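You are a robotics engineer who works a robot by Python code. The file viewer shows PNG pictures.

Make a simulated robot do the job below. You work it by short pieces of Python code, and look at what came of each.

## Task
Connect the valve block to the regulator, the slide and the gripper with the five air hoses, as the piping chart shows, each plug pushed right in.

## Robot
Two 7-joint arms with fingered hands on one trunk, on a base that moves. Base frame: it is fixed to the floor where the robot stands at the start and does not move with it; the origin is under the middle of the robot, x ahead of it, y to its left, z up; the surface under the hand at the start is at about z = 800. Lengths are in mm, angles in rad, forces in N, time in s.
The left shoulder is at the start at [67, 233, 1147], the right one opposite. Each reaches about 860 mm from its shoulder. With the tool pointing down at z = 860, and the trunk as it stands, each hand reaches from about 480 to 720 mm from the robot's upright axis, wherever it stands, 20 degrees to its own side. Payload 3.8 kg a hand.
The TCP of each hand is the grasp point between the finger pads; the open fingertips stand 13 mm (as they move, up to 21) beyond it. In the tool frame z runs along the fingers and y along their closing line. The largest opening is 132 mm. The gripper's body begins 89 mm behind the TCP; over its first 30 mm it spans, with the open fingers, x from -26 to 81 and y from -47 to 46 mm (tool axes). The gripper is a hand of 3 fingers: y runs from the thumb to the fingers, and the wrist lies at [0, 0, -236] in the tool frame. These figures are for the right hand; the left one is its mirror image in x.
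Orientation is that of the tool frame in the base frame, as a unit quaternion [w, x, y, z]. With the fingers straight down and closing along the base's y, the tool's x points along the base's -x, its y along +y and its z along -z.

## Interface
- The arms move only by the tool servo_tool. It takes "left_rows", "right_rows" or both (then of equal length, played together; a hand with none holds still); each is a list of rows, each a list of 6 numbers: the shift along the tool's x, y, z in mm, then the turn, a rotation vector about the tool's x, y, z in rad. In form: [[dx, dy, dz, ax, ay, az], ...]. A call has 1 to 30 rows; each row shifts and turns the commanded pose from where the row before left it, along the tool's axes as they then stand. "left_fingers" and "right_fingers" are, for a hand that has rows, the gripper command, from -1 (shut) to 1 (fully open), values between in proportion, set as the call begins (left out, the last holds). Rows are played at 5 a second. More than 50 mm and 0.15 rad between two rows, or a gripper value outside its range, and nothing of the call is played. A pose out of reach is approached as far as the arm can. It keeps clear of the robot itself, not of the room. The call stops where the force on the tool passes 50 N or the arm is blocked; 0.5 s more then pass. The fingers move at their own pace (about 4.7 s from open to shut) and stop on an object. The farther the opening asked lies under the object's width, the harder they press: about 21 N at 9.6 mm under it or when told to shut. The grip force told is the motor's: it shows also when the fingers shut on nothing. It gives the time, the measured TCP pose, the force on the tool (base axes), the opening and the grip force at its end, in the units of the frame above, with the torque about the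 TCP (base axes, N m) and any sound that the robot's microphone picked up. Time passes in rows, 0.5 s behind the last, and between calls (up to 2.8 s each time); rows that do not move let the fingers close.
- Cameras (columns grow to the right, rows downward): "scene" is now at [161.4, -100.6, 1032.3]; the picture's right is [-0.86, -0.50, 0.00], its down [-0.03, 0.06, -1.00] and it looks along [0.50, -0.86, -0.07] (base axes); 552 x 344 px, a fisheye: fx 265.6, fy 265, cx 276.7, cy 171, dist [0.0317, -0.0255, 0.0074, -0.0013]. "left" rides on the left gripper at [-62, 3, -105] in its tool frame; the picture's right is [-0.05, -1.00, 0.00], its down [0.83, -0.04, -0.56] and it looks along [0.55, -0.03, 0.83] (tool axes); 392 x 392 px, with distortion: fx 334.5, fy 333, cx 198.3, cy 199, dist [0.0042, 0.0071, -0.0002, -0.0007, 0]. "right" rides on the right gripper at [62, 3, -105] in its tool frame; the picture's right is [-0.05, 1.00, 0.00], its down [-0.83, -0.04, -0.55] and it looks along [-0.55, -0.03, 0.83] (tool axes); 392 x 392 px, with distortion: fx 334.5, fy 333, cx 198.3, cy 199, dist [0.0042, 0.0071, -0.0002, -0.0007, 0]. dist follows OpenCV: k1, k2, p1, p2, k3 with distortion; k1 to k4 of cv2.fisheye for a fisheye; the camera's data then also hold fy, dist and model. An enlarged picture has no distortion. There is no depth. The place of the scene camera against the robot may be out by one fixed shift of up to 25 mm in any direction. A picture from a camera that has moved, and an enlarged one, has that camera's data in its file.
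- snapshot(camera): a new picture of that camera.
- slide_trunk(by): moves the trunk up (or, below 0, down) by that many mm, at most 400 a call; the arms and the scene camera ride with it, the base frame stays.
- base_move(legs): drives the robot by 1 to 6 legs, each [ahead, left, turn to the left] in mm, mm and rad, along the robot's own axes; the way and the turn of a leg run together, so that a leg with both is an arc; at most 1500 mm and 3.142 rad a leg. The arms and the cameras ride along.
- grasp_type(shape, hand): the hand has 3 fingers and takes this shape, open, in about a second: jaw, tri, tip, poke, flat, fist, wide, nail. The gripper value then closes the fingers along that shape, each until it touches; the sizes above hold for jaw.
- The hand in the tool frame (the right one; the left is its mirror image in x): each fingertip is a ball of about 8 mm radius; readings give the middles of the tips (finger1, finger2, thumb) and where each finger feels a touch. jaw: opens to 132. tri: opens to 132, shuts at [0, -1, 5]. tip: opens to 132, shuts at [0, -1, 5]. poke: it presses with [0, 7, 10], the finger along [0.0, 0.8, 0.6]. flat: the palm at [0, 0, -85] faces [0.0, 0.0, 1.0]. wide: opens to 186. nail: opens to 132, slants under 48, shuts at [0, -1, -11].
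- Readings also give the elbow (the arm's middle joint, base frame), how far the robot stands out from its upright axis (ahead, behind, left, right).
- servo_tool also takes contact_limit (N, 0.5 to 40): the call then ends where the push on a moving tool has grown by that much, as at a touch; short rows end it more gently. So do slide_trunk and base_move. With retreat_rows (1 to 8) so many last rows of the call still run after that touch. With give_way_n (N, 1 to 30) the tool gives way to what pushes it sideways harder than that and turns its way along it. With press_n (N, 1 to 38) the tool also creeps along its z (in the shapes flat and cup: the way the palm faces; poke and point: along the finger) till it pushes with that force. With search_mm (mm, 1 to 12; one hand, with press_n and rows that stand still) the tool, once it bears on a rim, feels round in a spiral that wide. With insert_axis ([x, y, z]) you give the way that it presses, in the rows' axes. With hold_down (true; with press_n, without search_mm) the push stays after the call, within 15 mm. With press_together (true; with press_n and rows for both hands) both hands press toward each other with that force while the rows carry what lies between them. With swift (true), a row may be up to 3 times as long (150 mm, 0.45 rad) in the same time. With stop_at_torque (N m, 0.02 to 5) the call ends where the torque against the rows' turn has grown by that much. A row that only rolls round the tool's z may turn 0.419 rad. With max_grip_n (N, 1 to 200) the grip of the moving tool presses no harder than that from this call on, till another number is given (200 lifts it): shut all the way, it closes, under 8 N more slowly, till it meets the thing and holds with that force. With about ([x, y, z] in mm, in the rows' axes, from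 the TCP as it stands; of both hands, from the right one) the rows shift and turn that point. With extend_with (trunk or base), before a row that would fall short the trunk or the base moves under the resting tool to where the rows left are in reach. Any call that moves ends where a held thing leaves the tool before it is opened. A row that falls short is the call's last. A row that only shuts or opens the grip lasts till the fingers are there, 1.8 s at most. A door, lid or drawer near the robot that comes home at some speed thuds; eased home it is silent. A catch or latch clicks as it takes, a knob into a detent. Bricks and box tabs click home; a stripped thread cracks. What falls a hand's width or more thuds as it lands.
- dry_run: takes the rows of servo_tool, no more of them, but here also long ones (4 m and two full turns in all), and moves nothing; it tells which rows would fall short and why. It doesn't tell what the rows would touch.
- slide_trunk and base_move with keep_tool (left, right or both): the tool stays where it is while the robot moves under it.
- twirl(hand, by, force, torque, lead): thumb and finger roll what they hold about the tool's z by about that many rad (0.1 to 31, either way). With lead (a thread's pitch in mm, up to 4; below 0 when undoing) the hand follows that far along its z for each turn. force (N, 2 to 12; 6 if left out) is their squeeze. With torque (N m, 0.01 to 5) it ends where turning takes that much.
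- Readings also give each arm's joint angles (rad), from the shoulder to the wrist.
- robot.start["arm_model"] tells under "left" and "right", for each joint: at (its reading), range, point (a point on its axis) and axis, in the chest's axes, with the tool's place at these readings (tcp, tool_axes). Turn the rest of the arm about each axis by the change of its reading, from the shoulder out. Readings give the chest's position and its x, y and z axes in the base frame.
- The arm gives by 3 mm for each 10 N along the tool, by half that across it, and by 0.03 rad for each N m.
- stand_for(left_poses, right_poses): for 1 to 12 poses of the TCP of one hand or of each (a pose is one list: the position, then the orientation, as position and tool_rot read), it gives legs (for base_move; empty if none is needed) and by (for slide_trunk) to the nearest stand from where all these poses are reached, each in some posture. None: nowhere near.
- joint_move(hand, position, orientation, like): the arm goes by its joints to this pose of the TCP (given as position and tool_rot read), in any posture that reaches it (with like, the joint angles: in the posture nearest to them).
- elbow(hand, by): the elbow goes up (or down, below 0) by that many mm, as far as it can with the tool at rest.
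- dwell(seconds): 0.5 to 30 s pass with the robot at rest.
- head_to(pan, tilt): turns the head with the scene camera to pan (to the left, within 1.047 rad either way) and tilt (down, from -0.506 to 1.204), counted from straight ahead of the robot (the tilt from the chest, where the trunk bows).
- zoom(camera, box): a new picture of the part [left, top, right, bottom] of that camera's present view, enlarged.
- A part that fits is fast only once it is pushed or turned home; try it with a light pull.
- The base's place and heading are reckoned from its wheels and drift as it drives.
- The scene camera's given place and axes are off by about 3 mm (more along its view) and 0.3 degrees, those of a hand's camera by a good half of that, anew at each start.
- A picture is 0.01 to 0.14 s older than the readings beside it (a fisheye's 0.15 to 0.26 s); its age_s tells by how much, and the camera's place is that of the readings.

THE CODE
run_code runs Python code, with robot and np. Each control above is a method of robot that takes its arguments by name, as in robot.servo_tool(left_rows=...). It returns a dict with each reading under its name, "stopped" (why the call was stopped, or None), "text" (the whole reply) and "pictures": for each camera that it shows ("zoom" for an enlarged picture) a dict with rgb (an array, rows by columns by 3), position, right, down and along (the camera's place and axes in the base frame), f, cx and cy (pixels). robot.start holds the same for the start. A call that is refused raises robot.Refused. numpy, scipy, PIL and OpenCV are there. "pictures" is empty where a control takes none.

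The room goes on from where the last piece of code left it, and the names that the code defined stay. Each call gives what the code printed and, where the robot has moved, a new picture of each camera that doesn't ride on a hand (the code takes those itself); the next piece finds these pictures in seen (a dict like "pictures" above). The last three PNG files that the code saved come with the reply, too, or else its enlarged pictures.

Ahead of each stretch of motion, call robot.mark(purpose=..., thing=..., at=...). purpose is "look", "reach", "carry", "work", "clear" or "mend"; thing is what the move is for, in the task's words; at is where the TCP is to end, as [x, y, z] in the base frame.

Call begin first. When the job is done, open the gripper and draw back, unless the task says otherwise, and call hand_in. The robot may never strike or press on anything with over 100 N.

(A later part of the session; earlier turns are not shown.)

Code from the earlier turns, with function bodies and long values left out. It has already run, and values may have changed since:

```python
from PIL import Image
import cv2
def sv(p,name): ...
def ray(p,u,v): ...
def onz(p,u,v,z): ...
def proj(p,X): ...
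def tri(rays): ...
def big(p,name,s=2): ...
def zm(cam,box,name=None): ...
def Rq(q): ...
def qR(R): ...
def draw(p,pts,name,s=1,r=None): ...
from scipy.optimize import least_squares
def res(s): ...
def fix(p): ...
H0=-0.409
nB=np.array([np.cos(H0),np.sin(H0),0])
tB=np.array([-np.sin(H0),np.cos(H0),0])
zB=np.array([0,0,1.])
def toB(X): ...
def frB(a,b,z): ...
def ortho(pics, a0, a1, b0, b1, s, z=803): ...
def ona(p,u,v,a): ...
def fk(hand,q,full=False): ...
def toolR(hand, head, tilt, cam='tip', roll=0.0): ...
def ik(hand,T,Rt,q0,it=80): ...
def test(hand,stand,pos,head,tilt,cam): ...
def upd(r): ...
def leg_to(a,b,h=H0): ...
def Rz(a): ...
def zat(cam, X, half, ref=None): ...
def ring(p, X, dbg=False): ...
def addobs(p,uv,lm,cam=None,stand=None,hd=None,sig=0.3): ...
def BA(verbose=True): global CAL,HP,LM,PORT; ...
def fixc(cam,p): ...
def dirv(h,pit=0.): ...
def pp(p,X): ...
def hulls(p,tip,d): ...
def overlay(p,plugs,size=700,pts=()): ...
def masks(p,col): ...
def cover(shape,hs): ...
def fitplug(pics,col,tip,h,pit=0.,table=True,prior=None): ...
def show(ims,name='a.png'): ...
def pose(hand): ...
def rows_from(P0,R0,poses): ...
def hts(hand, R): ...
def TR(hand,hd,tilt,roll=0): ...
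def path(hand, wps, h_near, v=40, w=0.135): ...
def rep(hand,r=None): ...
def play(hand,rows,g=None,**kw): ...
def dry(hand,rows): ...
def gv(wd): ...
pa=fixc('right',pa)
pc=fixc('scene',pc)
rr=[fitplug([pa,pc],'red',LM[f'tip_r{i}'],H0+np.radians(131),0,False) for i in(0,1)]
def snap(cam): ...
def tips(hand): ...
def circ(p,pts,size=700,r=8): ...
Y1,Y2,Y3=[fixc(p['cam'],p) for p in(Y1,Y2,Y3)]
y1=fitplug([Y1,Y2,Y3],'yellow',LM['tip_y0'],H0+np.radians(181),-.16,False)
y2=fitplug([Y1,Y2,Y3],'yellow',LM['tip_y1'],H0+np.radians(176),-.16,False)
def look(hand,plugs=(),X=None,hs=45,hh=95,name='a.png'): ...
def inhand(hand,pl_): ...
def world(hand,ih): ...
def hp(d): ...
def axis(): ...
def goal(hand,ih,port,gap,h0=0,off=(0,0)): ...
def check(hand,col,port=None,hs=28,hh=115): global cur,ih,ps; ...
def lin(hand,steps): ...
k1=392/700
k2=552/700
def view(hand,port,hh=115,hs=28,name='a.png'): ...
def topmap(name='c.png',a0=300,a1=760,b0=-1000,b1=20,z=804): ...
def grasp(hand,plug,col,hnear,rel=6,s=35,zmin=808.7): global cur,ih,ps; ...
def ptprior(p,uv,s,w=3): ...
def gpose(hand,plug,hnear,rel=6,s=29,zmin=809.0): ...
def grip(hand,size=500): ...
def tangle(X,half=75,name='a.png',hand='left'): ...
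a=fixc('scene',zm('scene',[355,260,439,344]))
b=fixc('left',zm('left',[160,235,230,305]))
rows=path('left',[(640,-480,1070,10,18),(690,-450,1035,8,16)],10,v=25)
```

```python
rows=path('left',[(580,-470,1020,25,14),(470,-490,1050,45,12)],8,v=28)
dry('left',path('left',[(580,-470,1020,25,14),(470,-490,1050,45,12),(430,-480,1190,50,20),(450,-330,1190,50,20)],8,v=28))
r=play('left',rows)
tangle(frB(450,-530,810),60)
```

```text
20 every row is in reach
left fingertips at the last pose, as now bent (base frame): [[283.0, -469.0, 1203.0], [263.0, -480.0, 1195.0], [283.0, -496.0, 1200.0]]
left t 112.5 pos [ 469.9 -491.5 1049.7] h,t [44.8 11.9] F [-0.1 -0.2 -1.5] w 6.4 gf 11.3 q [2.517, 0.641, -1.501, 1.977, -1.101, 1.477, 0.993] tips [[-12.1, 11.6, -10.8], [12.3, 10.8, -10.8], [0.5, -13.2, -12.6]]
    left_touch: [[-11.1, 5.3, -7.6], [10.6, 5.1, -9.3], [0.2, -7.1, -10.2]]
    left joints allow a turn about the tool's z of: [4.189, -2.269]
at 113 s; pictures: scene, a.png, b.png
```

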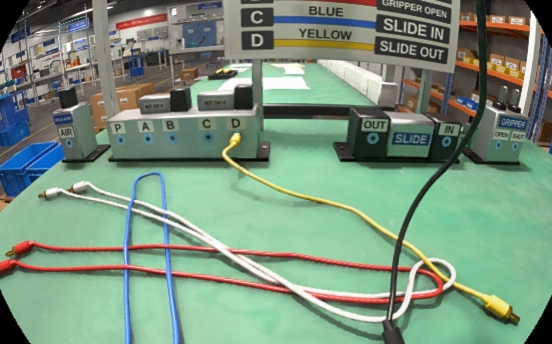

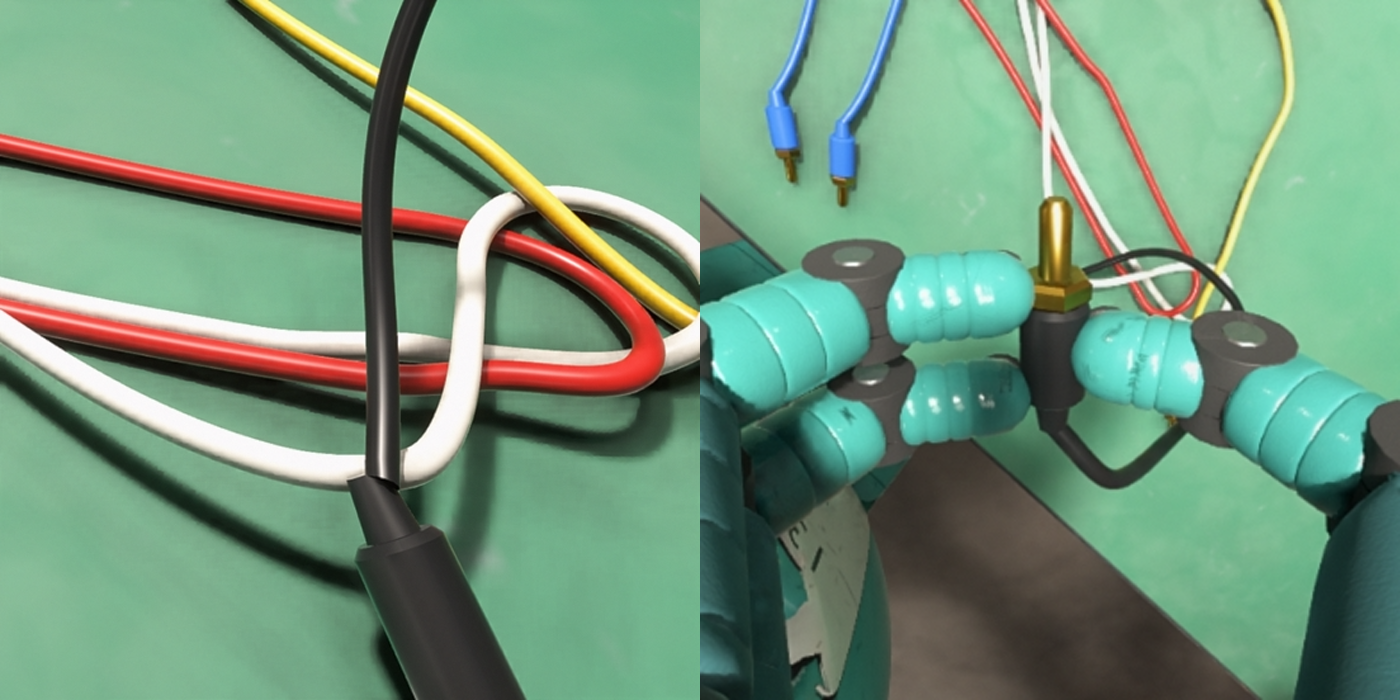

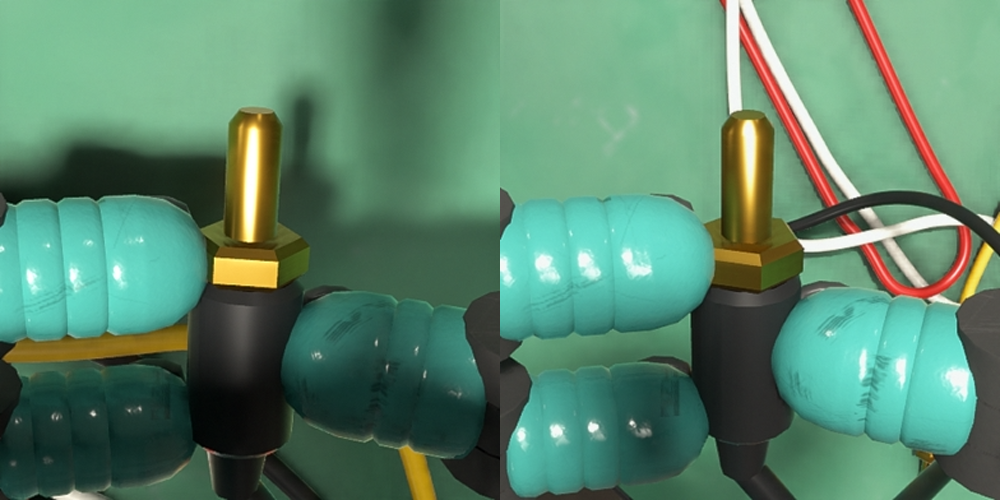

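```python
r=play('left',path('left',[(425,-485,1120,50,16),(420,-480,1195,50,20)],45,v=30))
tangle(frB(440,-520,850),70)
```

```text
left t 114.4 pos [ 420.  -479.9 1194.5] h,t [50.3 20. ] F [-0.4  0.1 -1. ] w 6.4 gf 11.3 q [2.81, 0.653, -1.386, 1.792, -0.829, 1.803, 1.014] tips [[-12.1, 11.6, -10.8], [12.3, 10.8, -10.8], [0.5, -13.2, -12.6]]
    left_touch: [[-10.6, 4.8, -7.8], [11.2, 5.5, -8.7], [-0.5, -7.1, -10.2]]
    left joints allow a turn about the tool's z of: [4.189, -2.094]
at 115 s; pictures: scene, a.png, b.png
```

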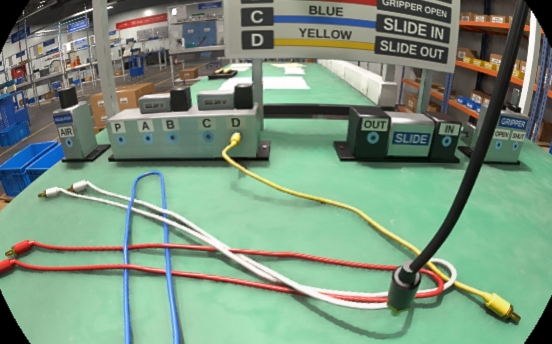

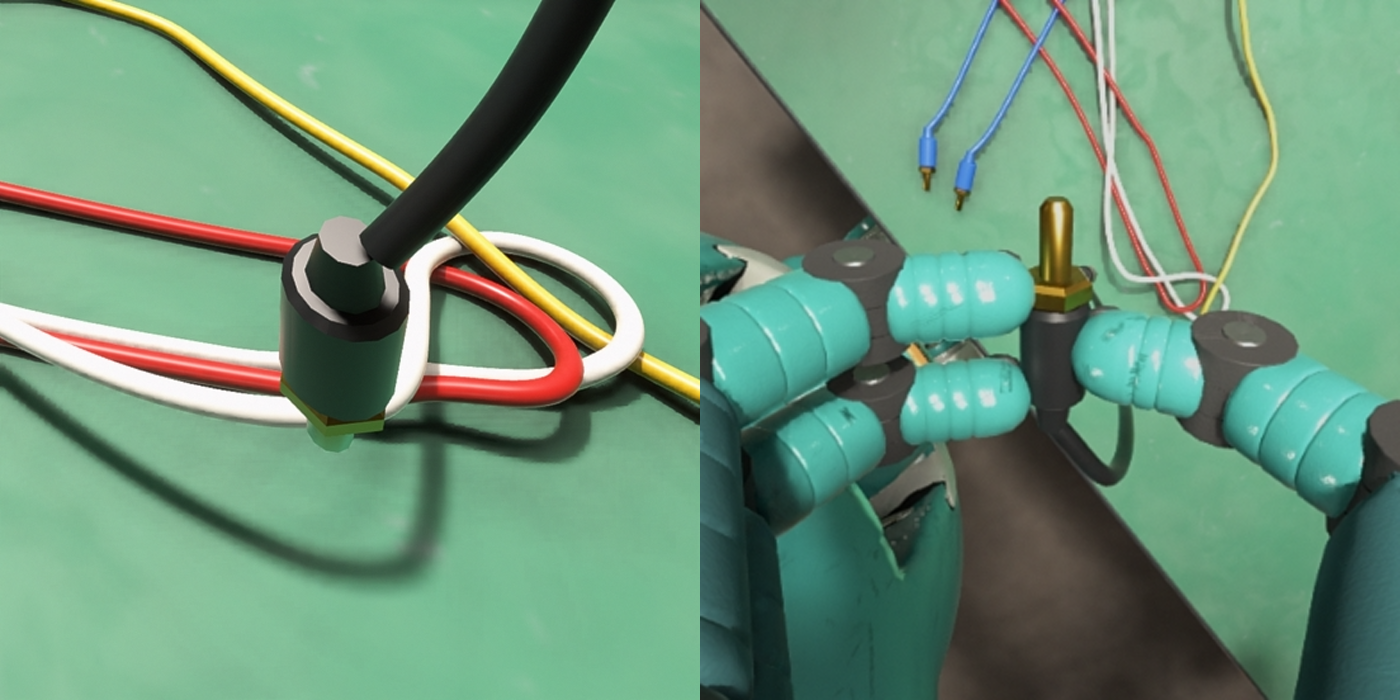

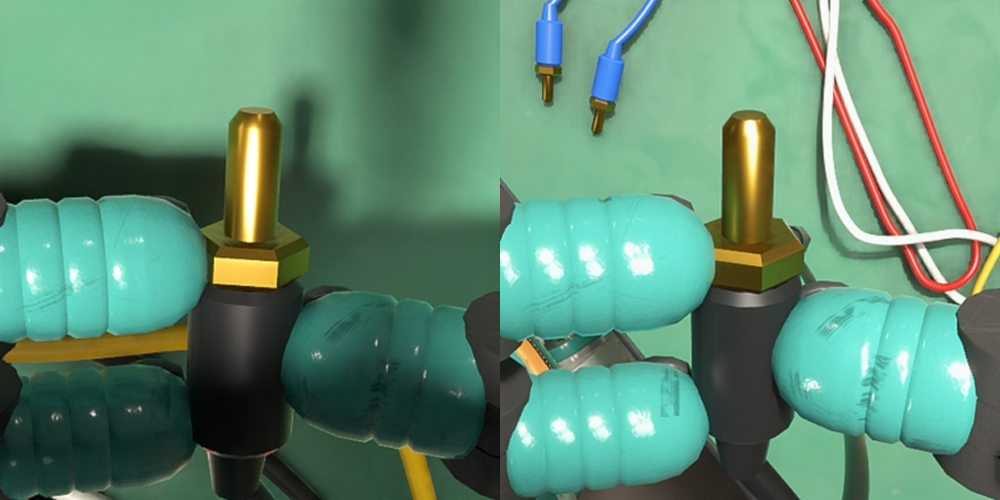

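```python
a=zat('scene',frB(440,-520,850),70)
kk2=fitplug([a],'black',onz(a,330*k2,440*k2,835),H0+np.radians(20),-1.4,False)
topmap()
ihg=(np.array([-29.5,-1,-4.]),np.array([-.99,-.02,.12]))
cur=world('left',ihg);hcam=fixc('left',zm('left',[110,70,290,250]));cur=fitplug([hcam],'black',cur[0],*hp(cur[1]),False);ih=inhand('left',cur)
show([overlay(a,[kk2],500),overlay(hcam,[cur],500)])
G=goal('left',ih,'AIR',14);print(G)
W1=[(415,-400,1205,48,20),(412,-70,1200,40,20)];W2=[(440,-62,1140,32,17),(560,-58,1050,15,12),(660,-58,920,3,8),G]
dry('left',path('left',W1+W2,50,v=35))
```

```text
plug tip [ 450.855 -543.09   849.74 ] head -26.6 pitch -74.7 score -116
plug tip [ 434.388 -463.863 1189.469] head 52.3 pitch 2.5 score -184
in hand: tip [-18.5  -0.9  12.1] dir [-0.953  0.036  0.299]
[695.343 -59.429 852.852  -2.135  17.437]
26 left hand would fall short: row 10, 11, 12 (row 10: joint 1, 6 at its end (1 is at the shoulder); short by 23.0 mm and 0.0 rad; another posture of the arm reaches the last pose; with extend_with the robot looks for a place from which the rows are in reach)
left fingertips at the last pose, as now bent (base frame): [[627.0, -326.0, 867.0], [606.0, -316.0, 859.0], [606.0, -342.0, 864.0]]
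at 115 s; pictures: scene, c.png, a.png
```

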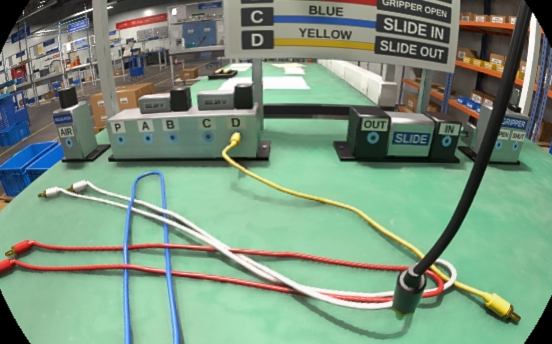

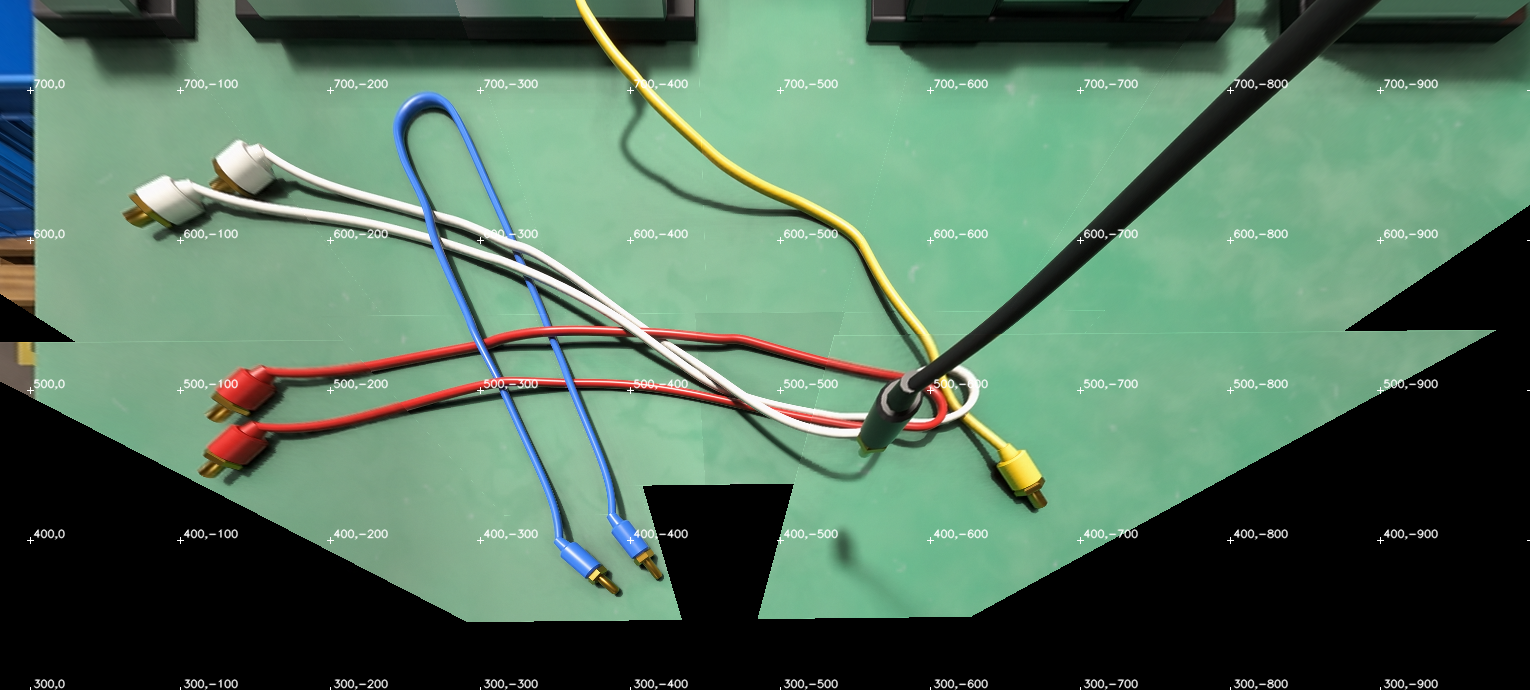

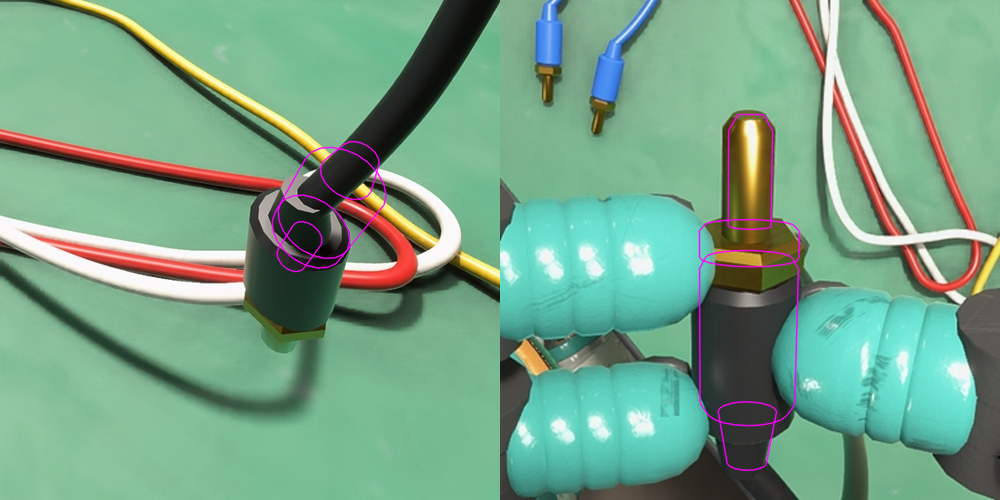

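```python
ih=(np.array([-29.5,-.5,-3.4]),np.array([-.993,0.,.12]))
W1=[(440,-380,1195,35,24),(460,-85,1178,10,28),(490,-66,1125,8,24),(570,-58,1050,4,16)]
rows=path('left',W1,50,v=32);t=robot.dry_run(left_rows=rows)['text'];print(t)
if t.startswith('every'):
    r=play('left',rows)
    show([overlay(fixc('scene',zm('scene',[0,170,174,344])),[]),overlay(snap('left'),[])])
```

```text
every row is in reach
left fingertips at the last pose, as now bent (base frame): [[511.0, -273.0, 1063.0], [490.0, -265.0, 1057.0], [492.0, -292.0, 1061.0]]
left t 119.5 pos [ 570.4  -57.6 1048.5] h,t [ 4.3 15.9] F [-0.5 -0.   0.5] w 6.4 gf 11.0 q [2.131, 1.95, -1.538, 2.065, -1.375, 1.436, -0.934] tips [[-12.1, 11.6, -10.8], [12.3, 10.8, -10.8], [0.5, -13.2, -12.6]]
    left_touch: [[-10.8, 5.2, -6.2], [10.7, 5.3, -9.2], [0.1, -7.3, -10.0]]
    left joints allow a turn about the tool's z of: [1.92, -3.84]
at 120 s; pictures: scene, a.png
```

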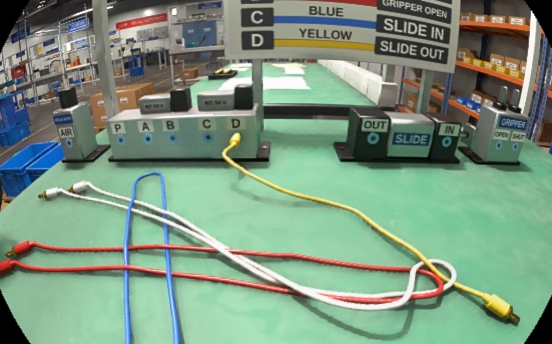

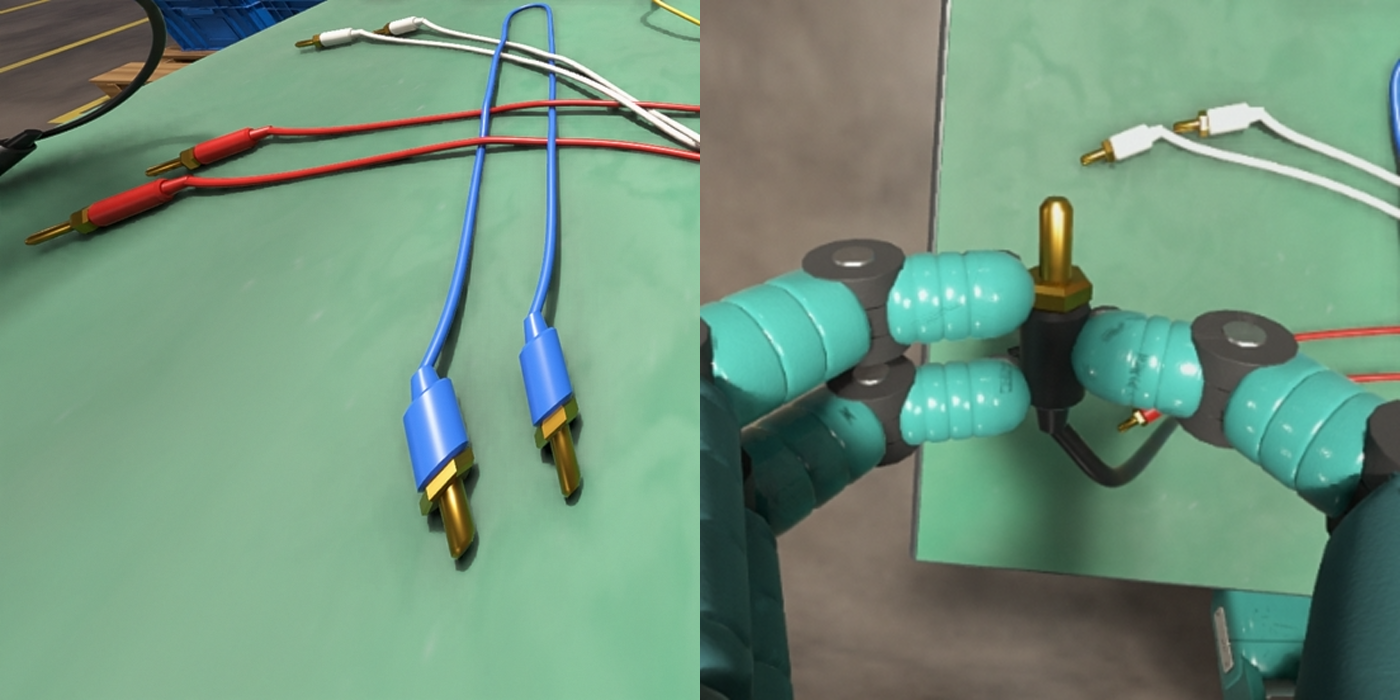

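```python
a=fixc('scene',zm('scene',[0,170,174,344]));print(toB(onz(a,37*k2,136*k2,815)),toB(onz(a,37*k2,136*k2,830)))
for W in ([(470,-75,1115,10,14),(380,-85,1130,15,14)],[(470,-75,1115,20,14),(380,-60,1130,40,14)],[(470,-75,1115,20,14),(400,-60,1130,40,10)],[(470,-75,1115,25,18),(390,-60,1135,55,20)]):
    dry('left',path('left',W,4,v=32))
```

```text
[497.61  -31.256 815.   ] [485.665 -67.991 830.   ]
8 every row is in reach
left fingertips at the last pose, as now bent (base frame): [[325.0, -220.0, 1144.0], [302.0, -216.0, 1138.0], [309.0, -241.0, 1142.0]]
8 every row is in reach
left fingertips at the last pose, as now bent (base frame): [[329.0, -193.0, 1144.0], [307.0, -200.0, 1138.0], [325.0, -219.0, 1142.0]]
8 every row is in reach
left fingertips at the last pose, as now bent (base frame): [[349.0, -201.0, 1143.0], [326.0, -208.0, 1139.0], [344.0, -227.0, 1142.0]]
9 every row is in reach
left fingertips at the last pose, as now bent (base frame): [[334.0, -197.0, 1150.0], [315.0, -209.0, 1141.0], [337.0, -223.0, 1146.0]]
at 120 s; pictures: scene, 302_zoom.png
```

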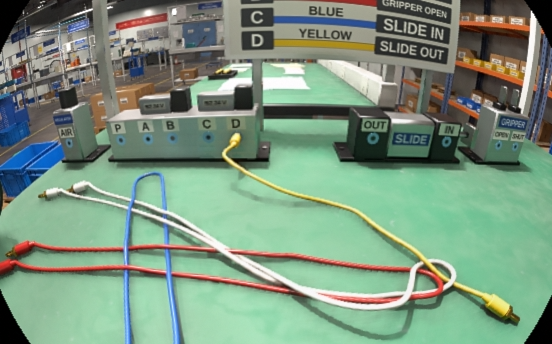

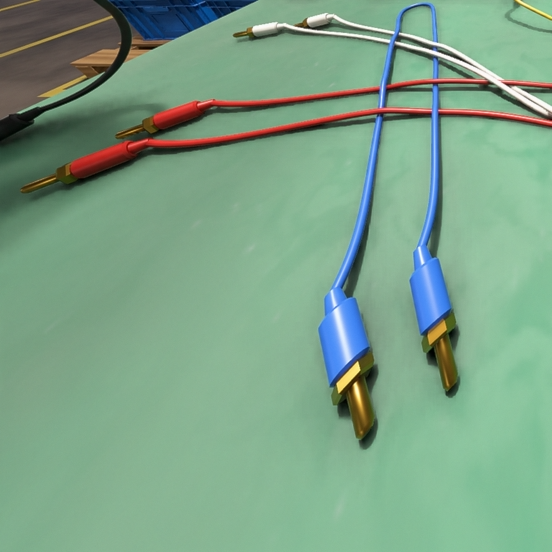

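```python
rows=path('left',[(480,-80,1140,10,18),(385,-120,1172,15,22)],4,v=28);t=robot.dry_run(left_rows=rows)['text'];print(t)
if t.startswith('every'):
    r=play('left',rows)
    a=fixc('scene',zm('scene',[0,170,174,344]));b=snap('left');show([overlay(a,[]),overlay(b,[])])
```

```text
every row is in reach
left fingertips at the last pose, as now bent (base frame): [[313.0, -253.0, 1187.0], [291.0, -250.0, 1178.0], [298.0, -275.0, 1183.0]]
left t 122.5 pos [ 384.4 -119.2 1171.9] h,t [14.7 22.3] F [ 0.1  0.1 -0.8] w 6.4 gf 11.2 q [2.513, 2.124, -1.063, 2.429, -0.915, 1.967, -0.365] tips [[-12.1, 11.6, -10.8], [12.3, 10.8, -10.8], [0.5, -13.2, -12.6]]
    left_touch: [[-11.4, 5.5, -6.9], [11.4, 5.8, -9.0], [-0.9, -7.0, -10.0]]
    left joints allow a turn about the tool's z of: [2.618, -3.665]
at 122 s; pictures: scene, a.png
```

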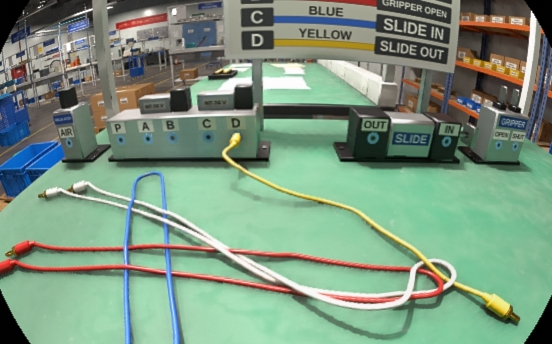

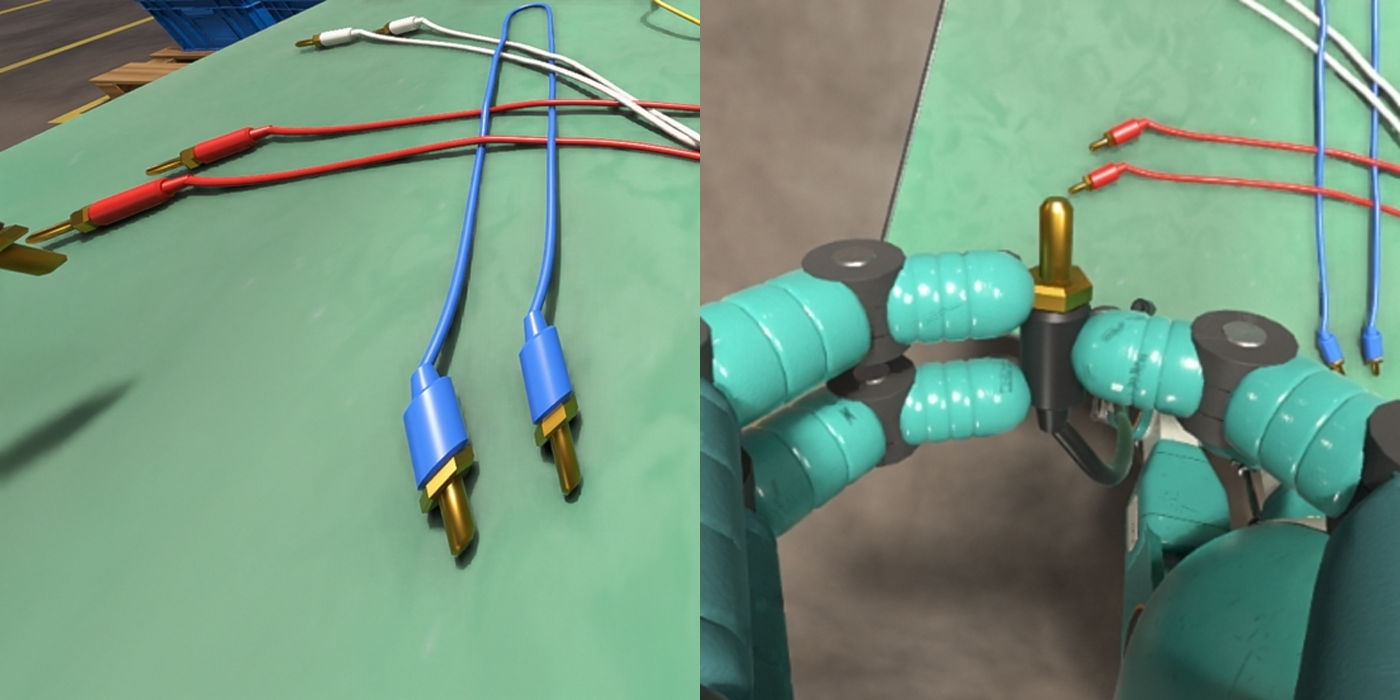

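```python
print(toB(tri([ray(a,60*k2,264*k2),ray(b,443*k1,304*k1)])[0]))
a=fixc('scene',zm('scene',[0,170,174,344]));b=snap('left');show([overlay(a,[]),overlay(b,[])])
```

```text
[ 395.369 -207.447  841.926]
at 125 s; pictures: a.png
```

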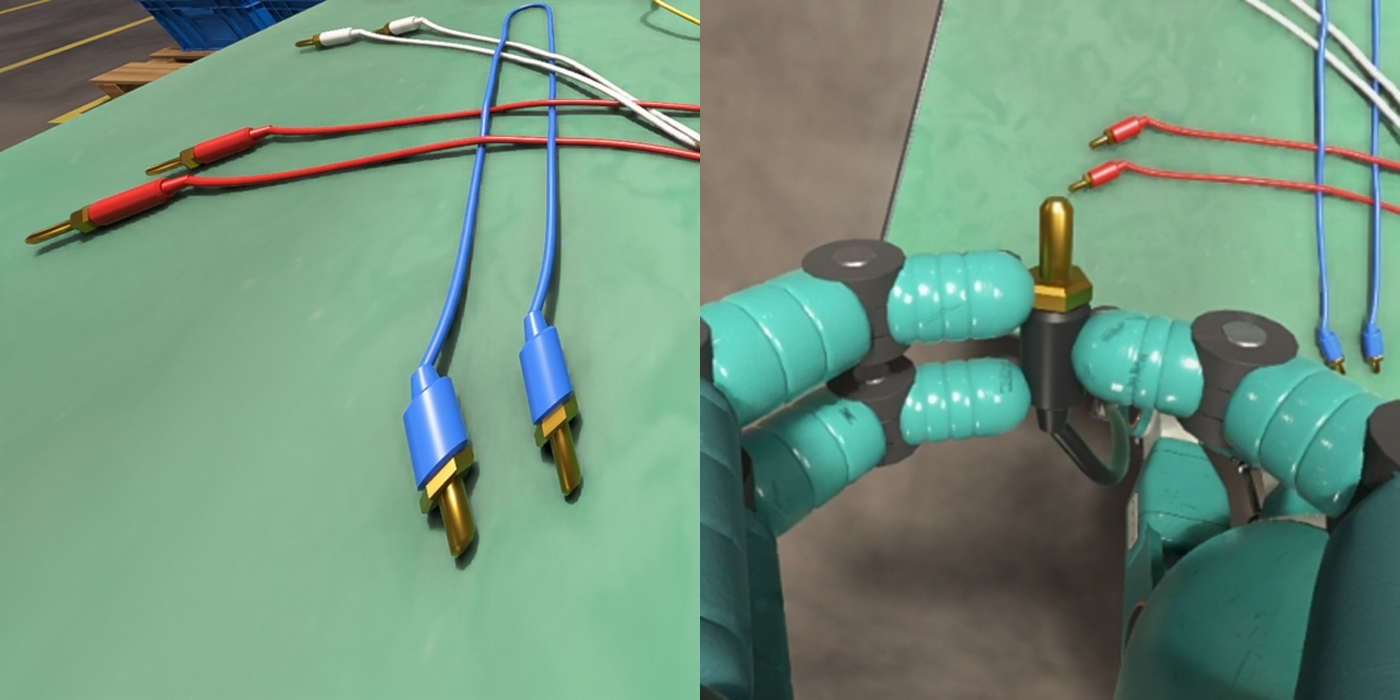

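```python
rows=path('left',[(405,-90,1130,12,20),(470,-65,1075,8,16),(570,-55,1015,3,11),(640,-58,950,0,8)],15,v=20)
r=play('left',rows)
a=fixc('scene',zm('scene',[0,150,174,324]));b=snap('left');show([overlay(a,[]),overlay(b,[])])
cur=world('left',ih);c=zat('scene',cur[0],25);hcam=fixc('left',zm('left',[110,70,290,250]));show([overlay(c,[cur]),overlay(hcam,[cur])],'b.png')
```

```text
left t 131.1 pos [638.9 -59.5 950.2] h,t [-0.  8.] F [0.5 0.2 0.4] w 6.4 gf 11.5 q [1.962, 1.66, -1.667, 1.77, -1.379, 1.274, -1.082] tips [[-12.1, 11.6, -10.8], [12.3, 10.8, -10.8], [0.5, -13.2, -12.6]]
    left_touch: [[-10.8, 4.8, -6.7], [10.9, 4.8, -9.1], [-0.3, -6.7, -10.1]]
    left joints allow a turn about the tool's z of: [1.92, -4.014]
at 131 s; pictures: scene, a.png, b.png
```

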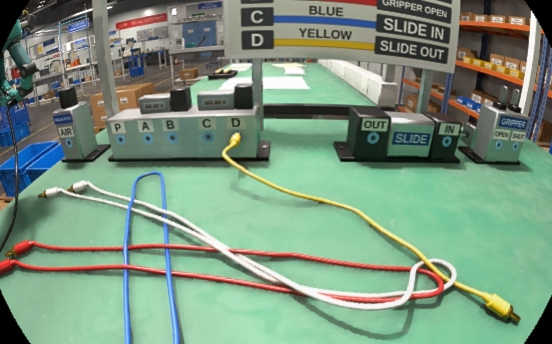

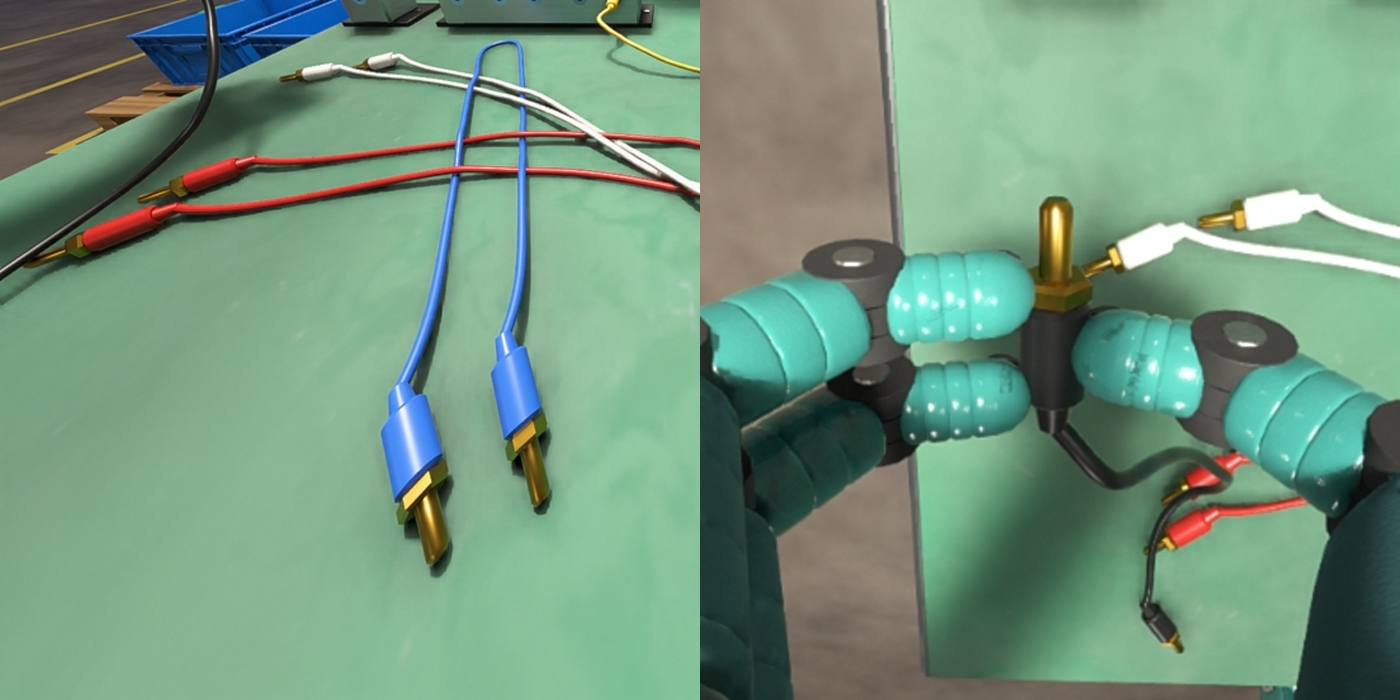

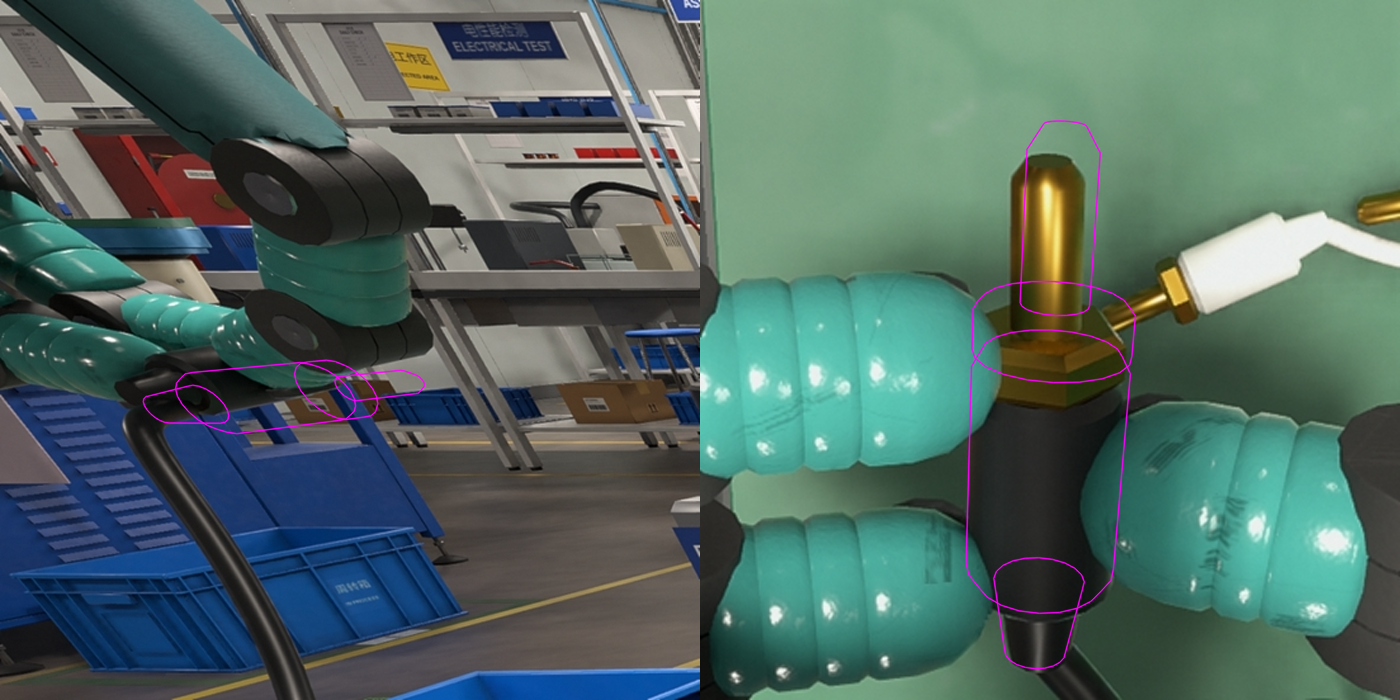

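```python
DIM=dict(rt=1.9,sc=1.8,rs=3.0,n0=14.6,n1=15.3,n2=18.1,n3=19.,rn=7.0,b0=19.,b1=20.4,b2=39.9,b3=41.3,rb=6.9,rc0=4.2,L=49.2,rc1=2.9)
A48=np.linspace(0,2*np.pi,40,endpoint=False)
def hulls2(p,tip,d,roll,D=None):
    D=D or DIM;e1=np.cross(d,zB);e1/=np.linalg.norm(e1);e2=np.cross(d,e1)
    C=np.outer(np.cos(A48),e1)+np.outer(np.sin(A48),e2);a6=roll+np.arange(6)*np.pi/3;Hx=np.outer(np.cos(a6),e1)+np.outer(np.sin(a6),e2)
    parts=[(C,[(0,D['rt']),(D['sc'],D['rs']),(D['n1'],D['rs'])]),(Hx,[(D['n0'],D['rn']-1),(D['n1'],D['rn']),(D['n2'],D['rn']),(D['n3']+.3,D['rn']-1)]),
           (C,[(D['b0'],D['rb']-1),(D['b1'],D['rb']),(D['b2'],D['rb']),(D['b3'],D['rb']-1)]),(C,[(D['b3']-1,D['rc0']+.15),(D['L'],D['rc1'])])]
    out=[]
    for c,pr in parts:
        q=pp(p,np.vstack([tip-s*d+r*c for s,r in pr]));out.append(q[cv2.convexHull(q.astype(np.float32),returnPoints=False)[:,0]])
    return out
def edges_of(h):
    e=np.roll(h,-1,0)-h;L=np.linalg.norm(e,axis=1)+1e-9;nn=np.stack([e[:,1],-e[:,0]],1)/L[:,None]
    if np.mean(np.sum(nn*(h-h.mean(0)),1))<0: nn=-nn
    return e,L,nn
def sdu(hs,P):
    o=[]
    for h in hs:
        e,L,nn=edges_of(h);k=L>1e-3;o.append((P@nn[k].T-np.sum(nn[k]*h[k],1)).max(1))
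    return np.min(o,0)
from scipy.ndimage import map_coordinates,gaussian_filter
def detect(p,hs,rng,occ,sc):
    im=gaussian_filter(np.sqrt(p['rgb'].astype(float)),(1.,1.,0));P=[];N=[]
    for h in hs:
        e,L,nn=edges_of(h);cl=np.r_[0,np.cumsum(L)];u=np.arange(0,cl[-1],max(1.5,.5*sc));i=np.searchsorted(cl,u,'right')-1
        P.append(h[i]+e[i]*((u-cl[i])/L[i])[:,None]);N.append(nn[i])
    P=np.vstack(P);N=np.vstack(N);k=sdu(hs,P)>-.2;H,W=im.shape[:2];k&=(P>3).all(1)&(P<H-4).all(1)
    for c,r in occ: k&=np.linalg.norm(P-c,axis=1)>r
    P,N=P[k],N[k];t=np.arange(-rng,rng+.01,.25);Q=P[:,None]+t[None,:,None]*N[:,None]
    v=np.stack([map_coordinates(im[...,c],[Q[...,1],Q[...,0]],order=3,mode='nearest') for c in range(3)],-1)
    g=np.linalg.norm(np.gradient(v,axis=1),axis=2)*4;gw=np.minimum(g,1.0)+.15*g;gw=gw*np.exp(-.5*(t/rng)**2);j=gw.argmax(1)
    ok=(j>0)&(j<len(t)-1)&(g[np.arange(len(j)),j]>.25)
    return Q[np.arange(len(j)),j][ok]
def fit2(pics,plug,roll=0.,hand=None,prior=None,rngs=(2.,1.2,.7,.5),name='a.png',quiet=False,size=600):
    t,d=plug;c0=t-25*d;h,pit=hp(d)
    def un(x): dd=dirv(h+x[3]/20,pit+x[4]/20);return c0+x[:3]+25*dd,dd
    x=np.r_[np.zeros(5),roll];scs=[p['f']/((c0-p['position'])@p['along']) for p in pics]
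    occ=[[(pp(p,X),8.8*p['f']/((X-p['position'])@p['along'])) for X in tips(hand)] if hand else [] for p in pics]
    for rg in rngs:
        E=[detect(p,hulls2(p,*un(x),x[5]),max(2,rg*sc),o,sc) for p,sc,o in zip(pics,scs,occ)]
        def f(x):
            r=[sdu(hulls2(p,*un(x),x[5]),e)/sc for p,e,sc in zip(pics,E,scs)];r=np.concatenate(r);s=rg*.25
            r=np.sign(r)*np.sqrt(np.log1p((r/s)**2))*s/.4
            return np.r_[r,x[:5]/15,prior(*un(x)) if prior else []]
        x=least_squares(f,x,diff_step=None,x_scale=[1,1,1,1,1,.1],max_nfev=40).x
    t,d=un(x);ims=[]
    for p,e in zip(pics,E):
        s=size/p['rgb'].shape[0];im=cv2.resize(p['rgb'],None,fx=s,fy=s,interpolation=cv2.INTER_CUBIC).copy()
        for hh in hulls2(p,t,d,x[5]): cv2.polylines(im,[(((hh+.5)*s-.5)*16).astype(np.int32)],True,(255,0,255),1,cv2.LINE_AA,4)
        for q in e[::2]: cv2.circle(im,tuple((((q+.5)*s-.5)*16).astype(int)),16,(255,255,255),-1,cv2.LINE_AA,4)
        ims.append(im)
    if name: show(ims,name)
    rr=np.concatenate([sdu(hulls2(p,t,d,x[5]),e)/sc for p,e,sc in zip(pics,E,scs)])
    if not quiet: print('plug tip',toB(t).round(1),'head',round(np.degrees(np.arctan2(d@tB,d@nB)),1),'pitch',round(np.degrees(np.arcsin(d[2])),1),'med res',np.median(abs(rr)).round(3),len(rr))
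    fit2.last=dict(E=E,roll=x[5],pics=pics,scs=scs,t=t,d=d,ims=ims)
    return t,d
Y1,Y2,Y3,pa,pc=[fixc(p['cam'],p) for p in(Y1,Y2,Y3,pa,pc)]
sets=[]
for pics,pl_,ro in [([Y3],y1,0),([Y2],y1,0),([Y2],y2,0),([pa],rr[0],.5),([pa],rr[1],.5),([pc],rr[0],.5),([pc],rr[1],.5)]:
    pl2=fitplug(pics,'yellow' if ro==0 else 'red',pl_[0],*hp(pl_[1]),False)
    fit2(pics,pl2,ro,name=None,size=400);sets.append(fit2.last)
ims=[s['ims'][0] for s in sets];Image.fromarray(np.vstack([np.hstack(ims[:4]),np.hstack(ims[3:])])).save('a.png')
Rz_=zat('scene',frB(750,-60,890),36);Gz_=zat('scene',frB(750,-905,890),36)
show([overlay(Rz_,[],pts=[frB(761,-60,z) for z in(900,920,940)]+[PORT['AIR']]),overlay(Gz_,[],pts=[frB(761,-882,z) for z in(900,920,940)]+[PORT['OPEN']])],'b.png')
```

```text
plug tip [ 461.309 -580.256  804.259] head -178.7 pitch -10.5 score -487
plug tip [ 461.2 -580.3  802.6] head -178.4 pitch -8.7 med res 0.028 227
plug tip [ 460.995 -579.399  805.959] head -179.2 pitch -8.4 score -407
plug tip [ 462.9 -581.7  802.6] head -178.3 pitch -9.7 med res 0.022 262
plug tip [ 449.722 -606.96   805.293] head 176.6 pitch -10.2 score -503
plug tip [ 451.  -609.1  802.7] head 176.8 pitch -10.5 med res 0.01 275
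plug tip [ 448.34 -120.11  801.93] head 130.3 pitch -3.7 score -491
plug tip [ 448.1 -120.2  803.1] head 129.8 pitch -3.5 med res 0.036 248
plug tip [ 482.631 -126.644  808.429] head 131.9 pitch 3.8 score -485
plug tip [ 483.3 -126.   806.5] head 131.4 pitch 4.0 med res 0.021 248
plug tip [ 457.158 -124.546  799.411] head 129.7 pitch -2.8 score -368
plug tip [ 449.6 -121.8  806.5] head 131.0 pitch 0.1 med res 0.032 217
plug tip [ 485.086 -126.624  806.451] head 129.6 pitch -0.9 score -364
plug tip [ 488.4 -128.   804.4] head 129.9 pitch -0.2 med res 0.042 202
at 131 s; pictures: a.png, b.png
```

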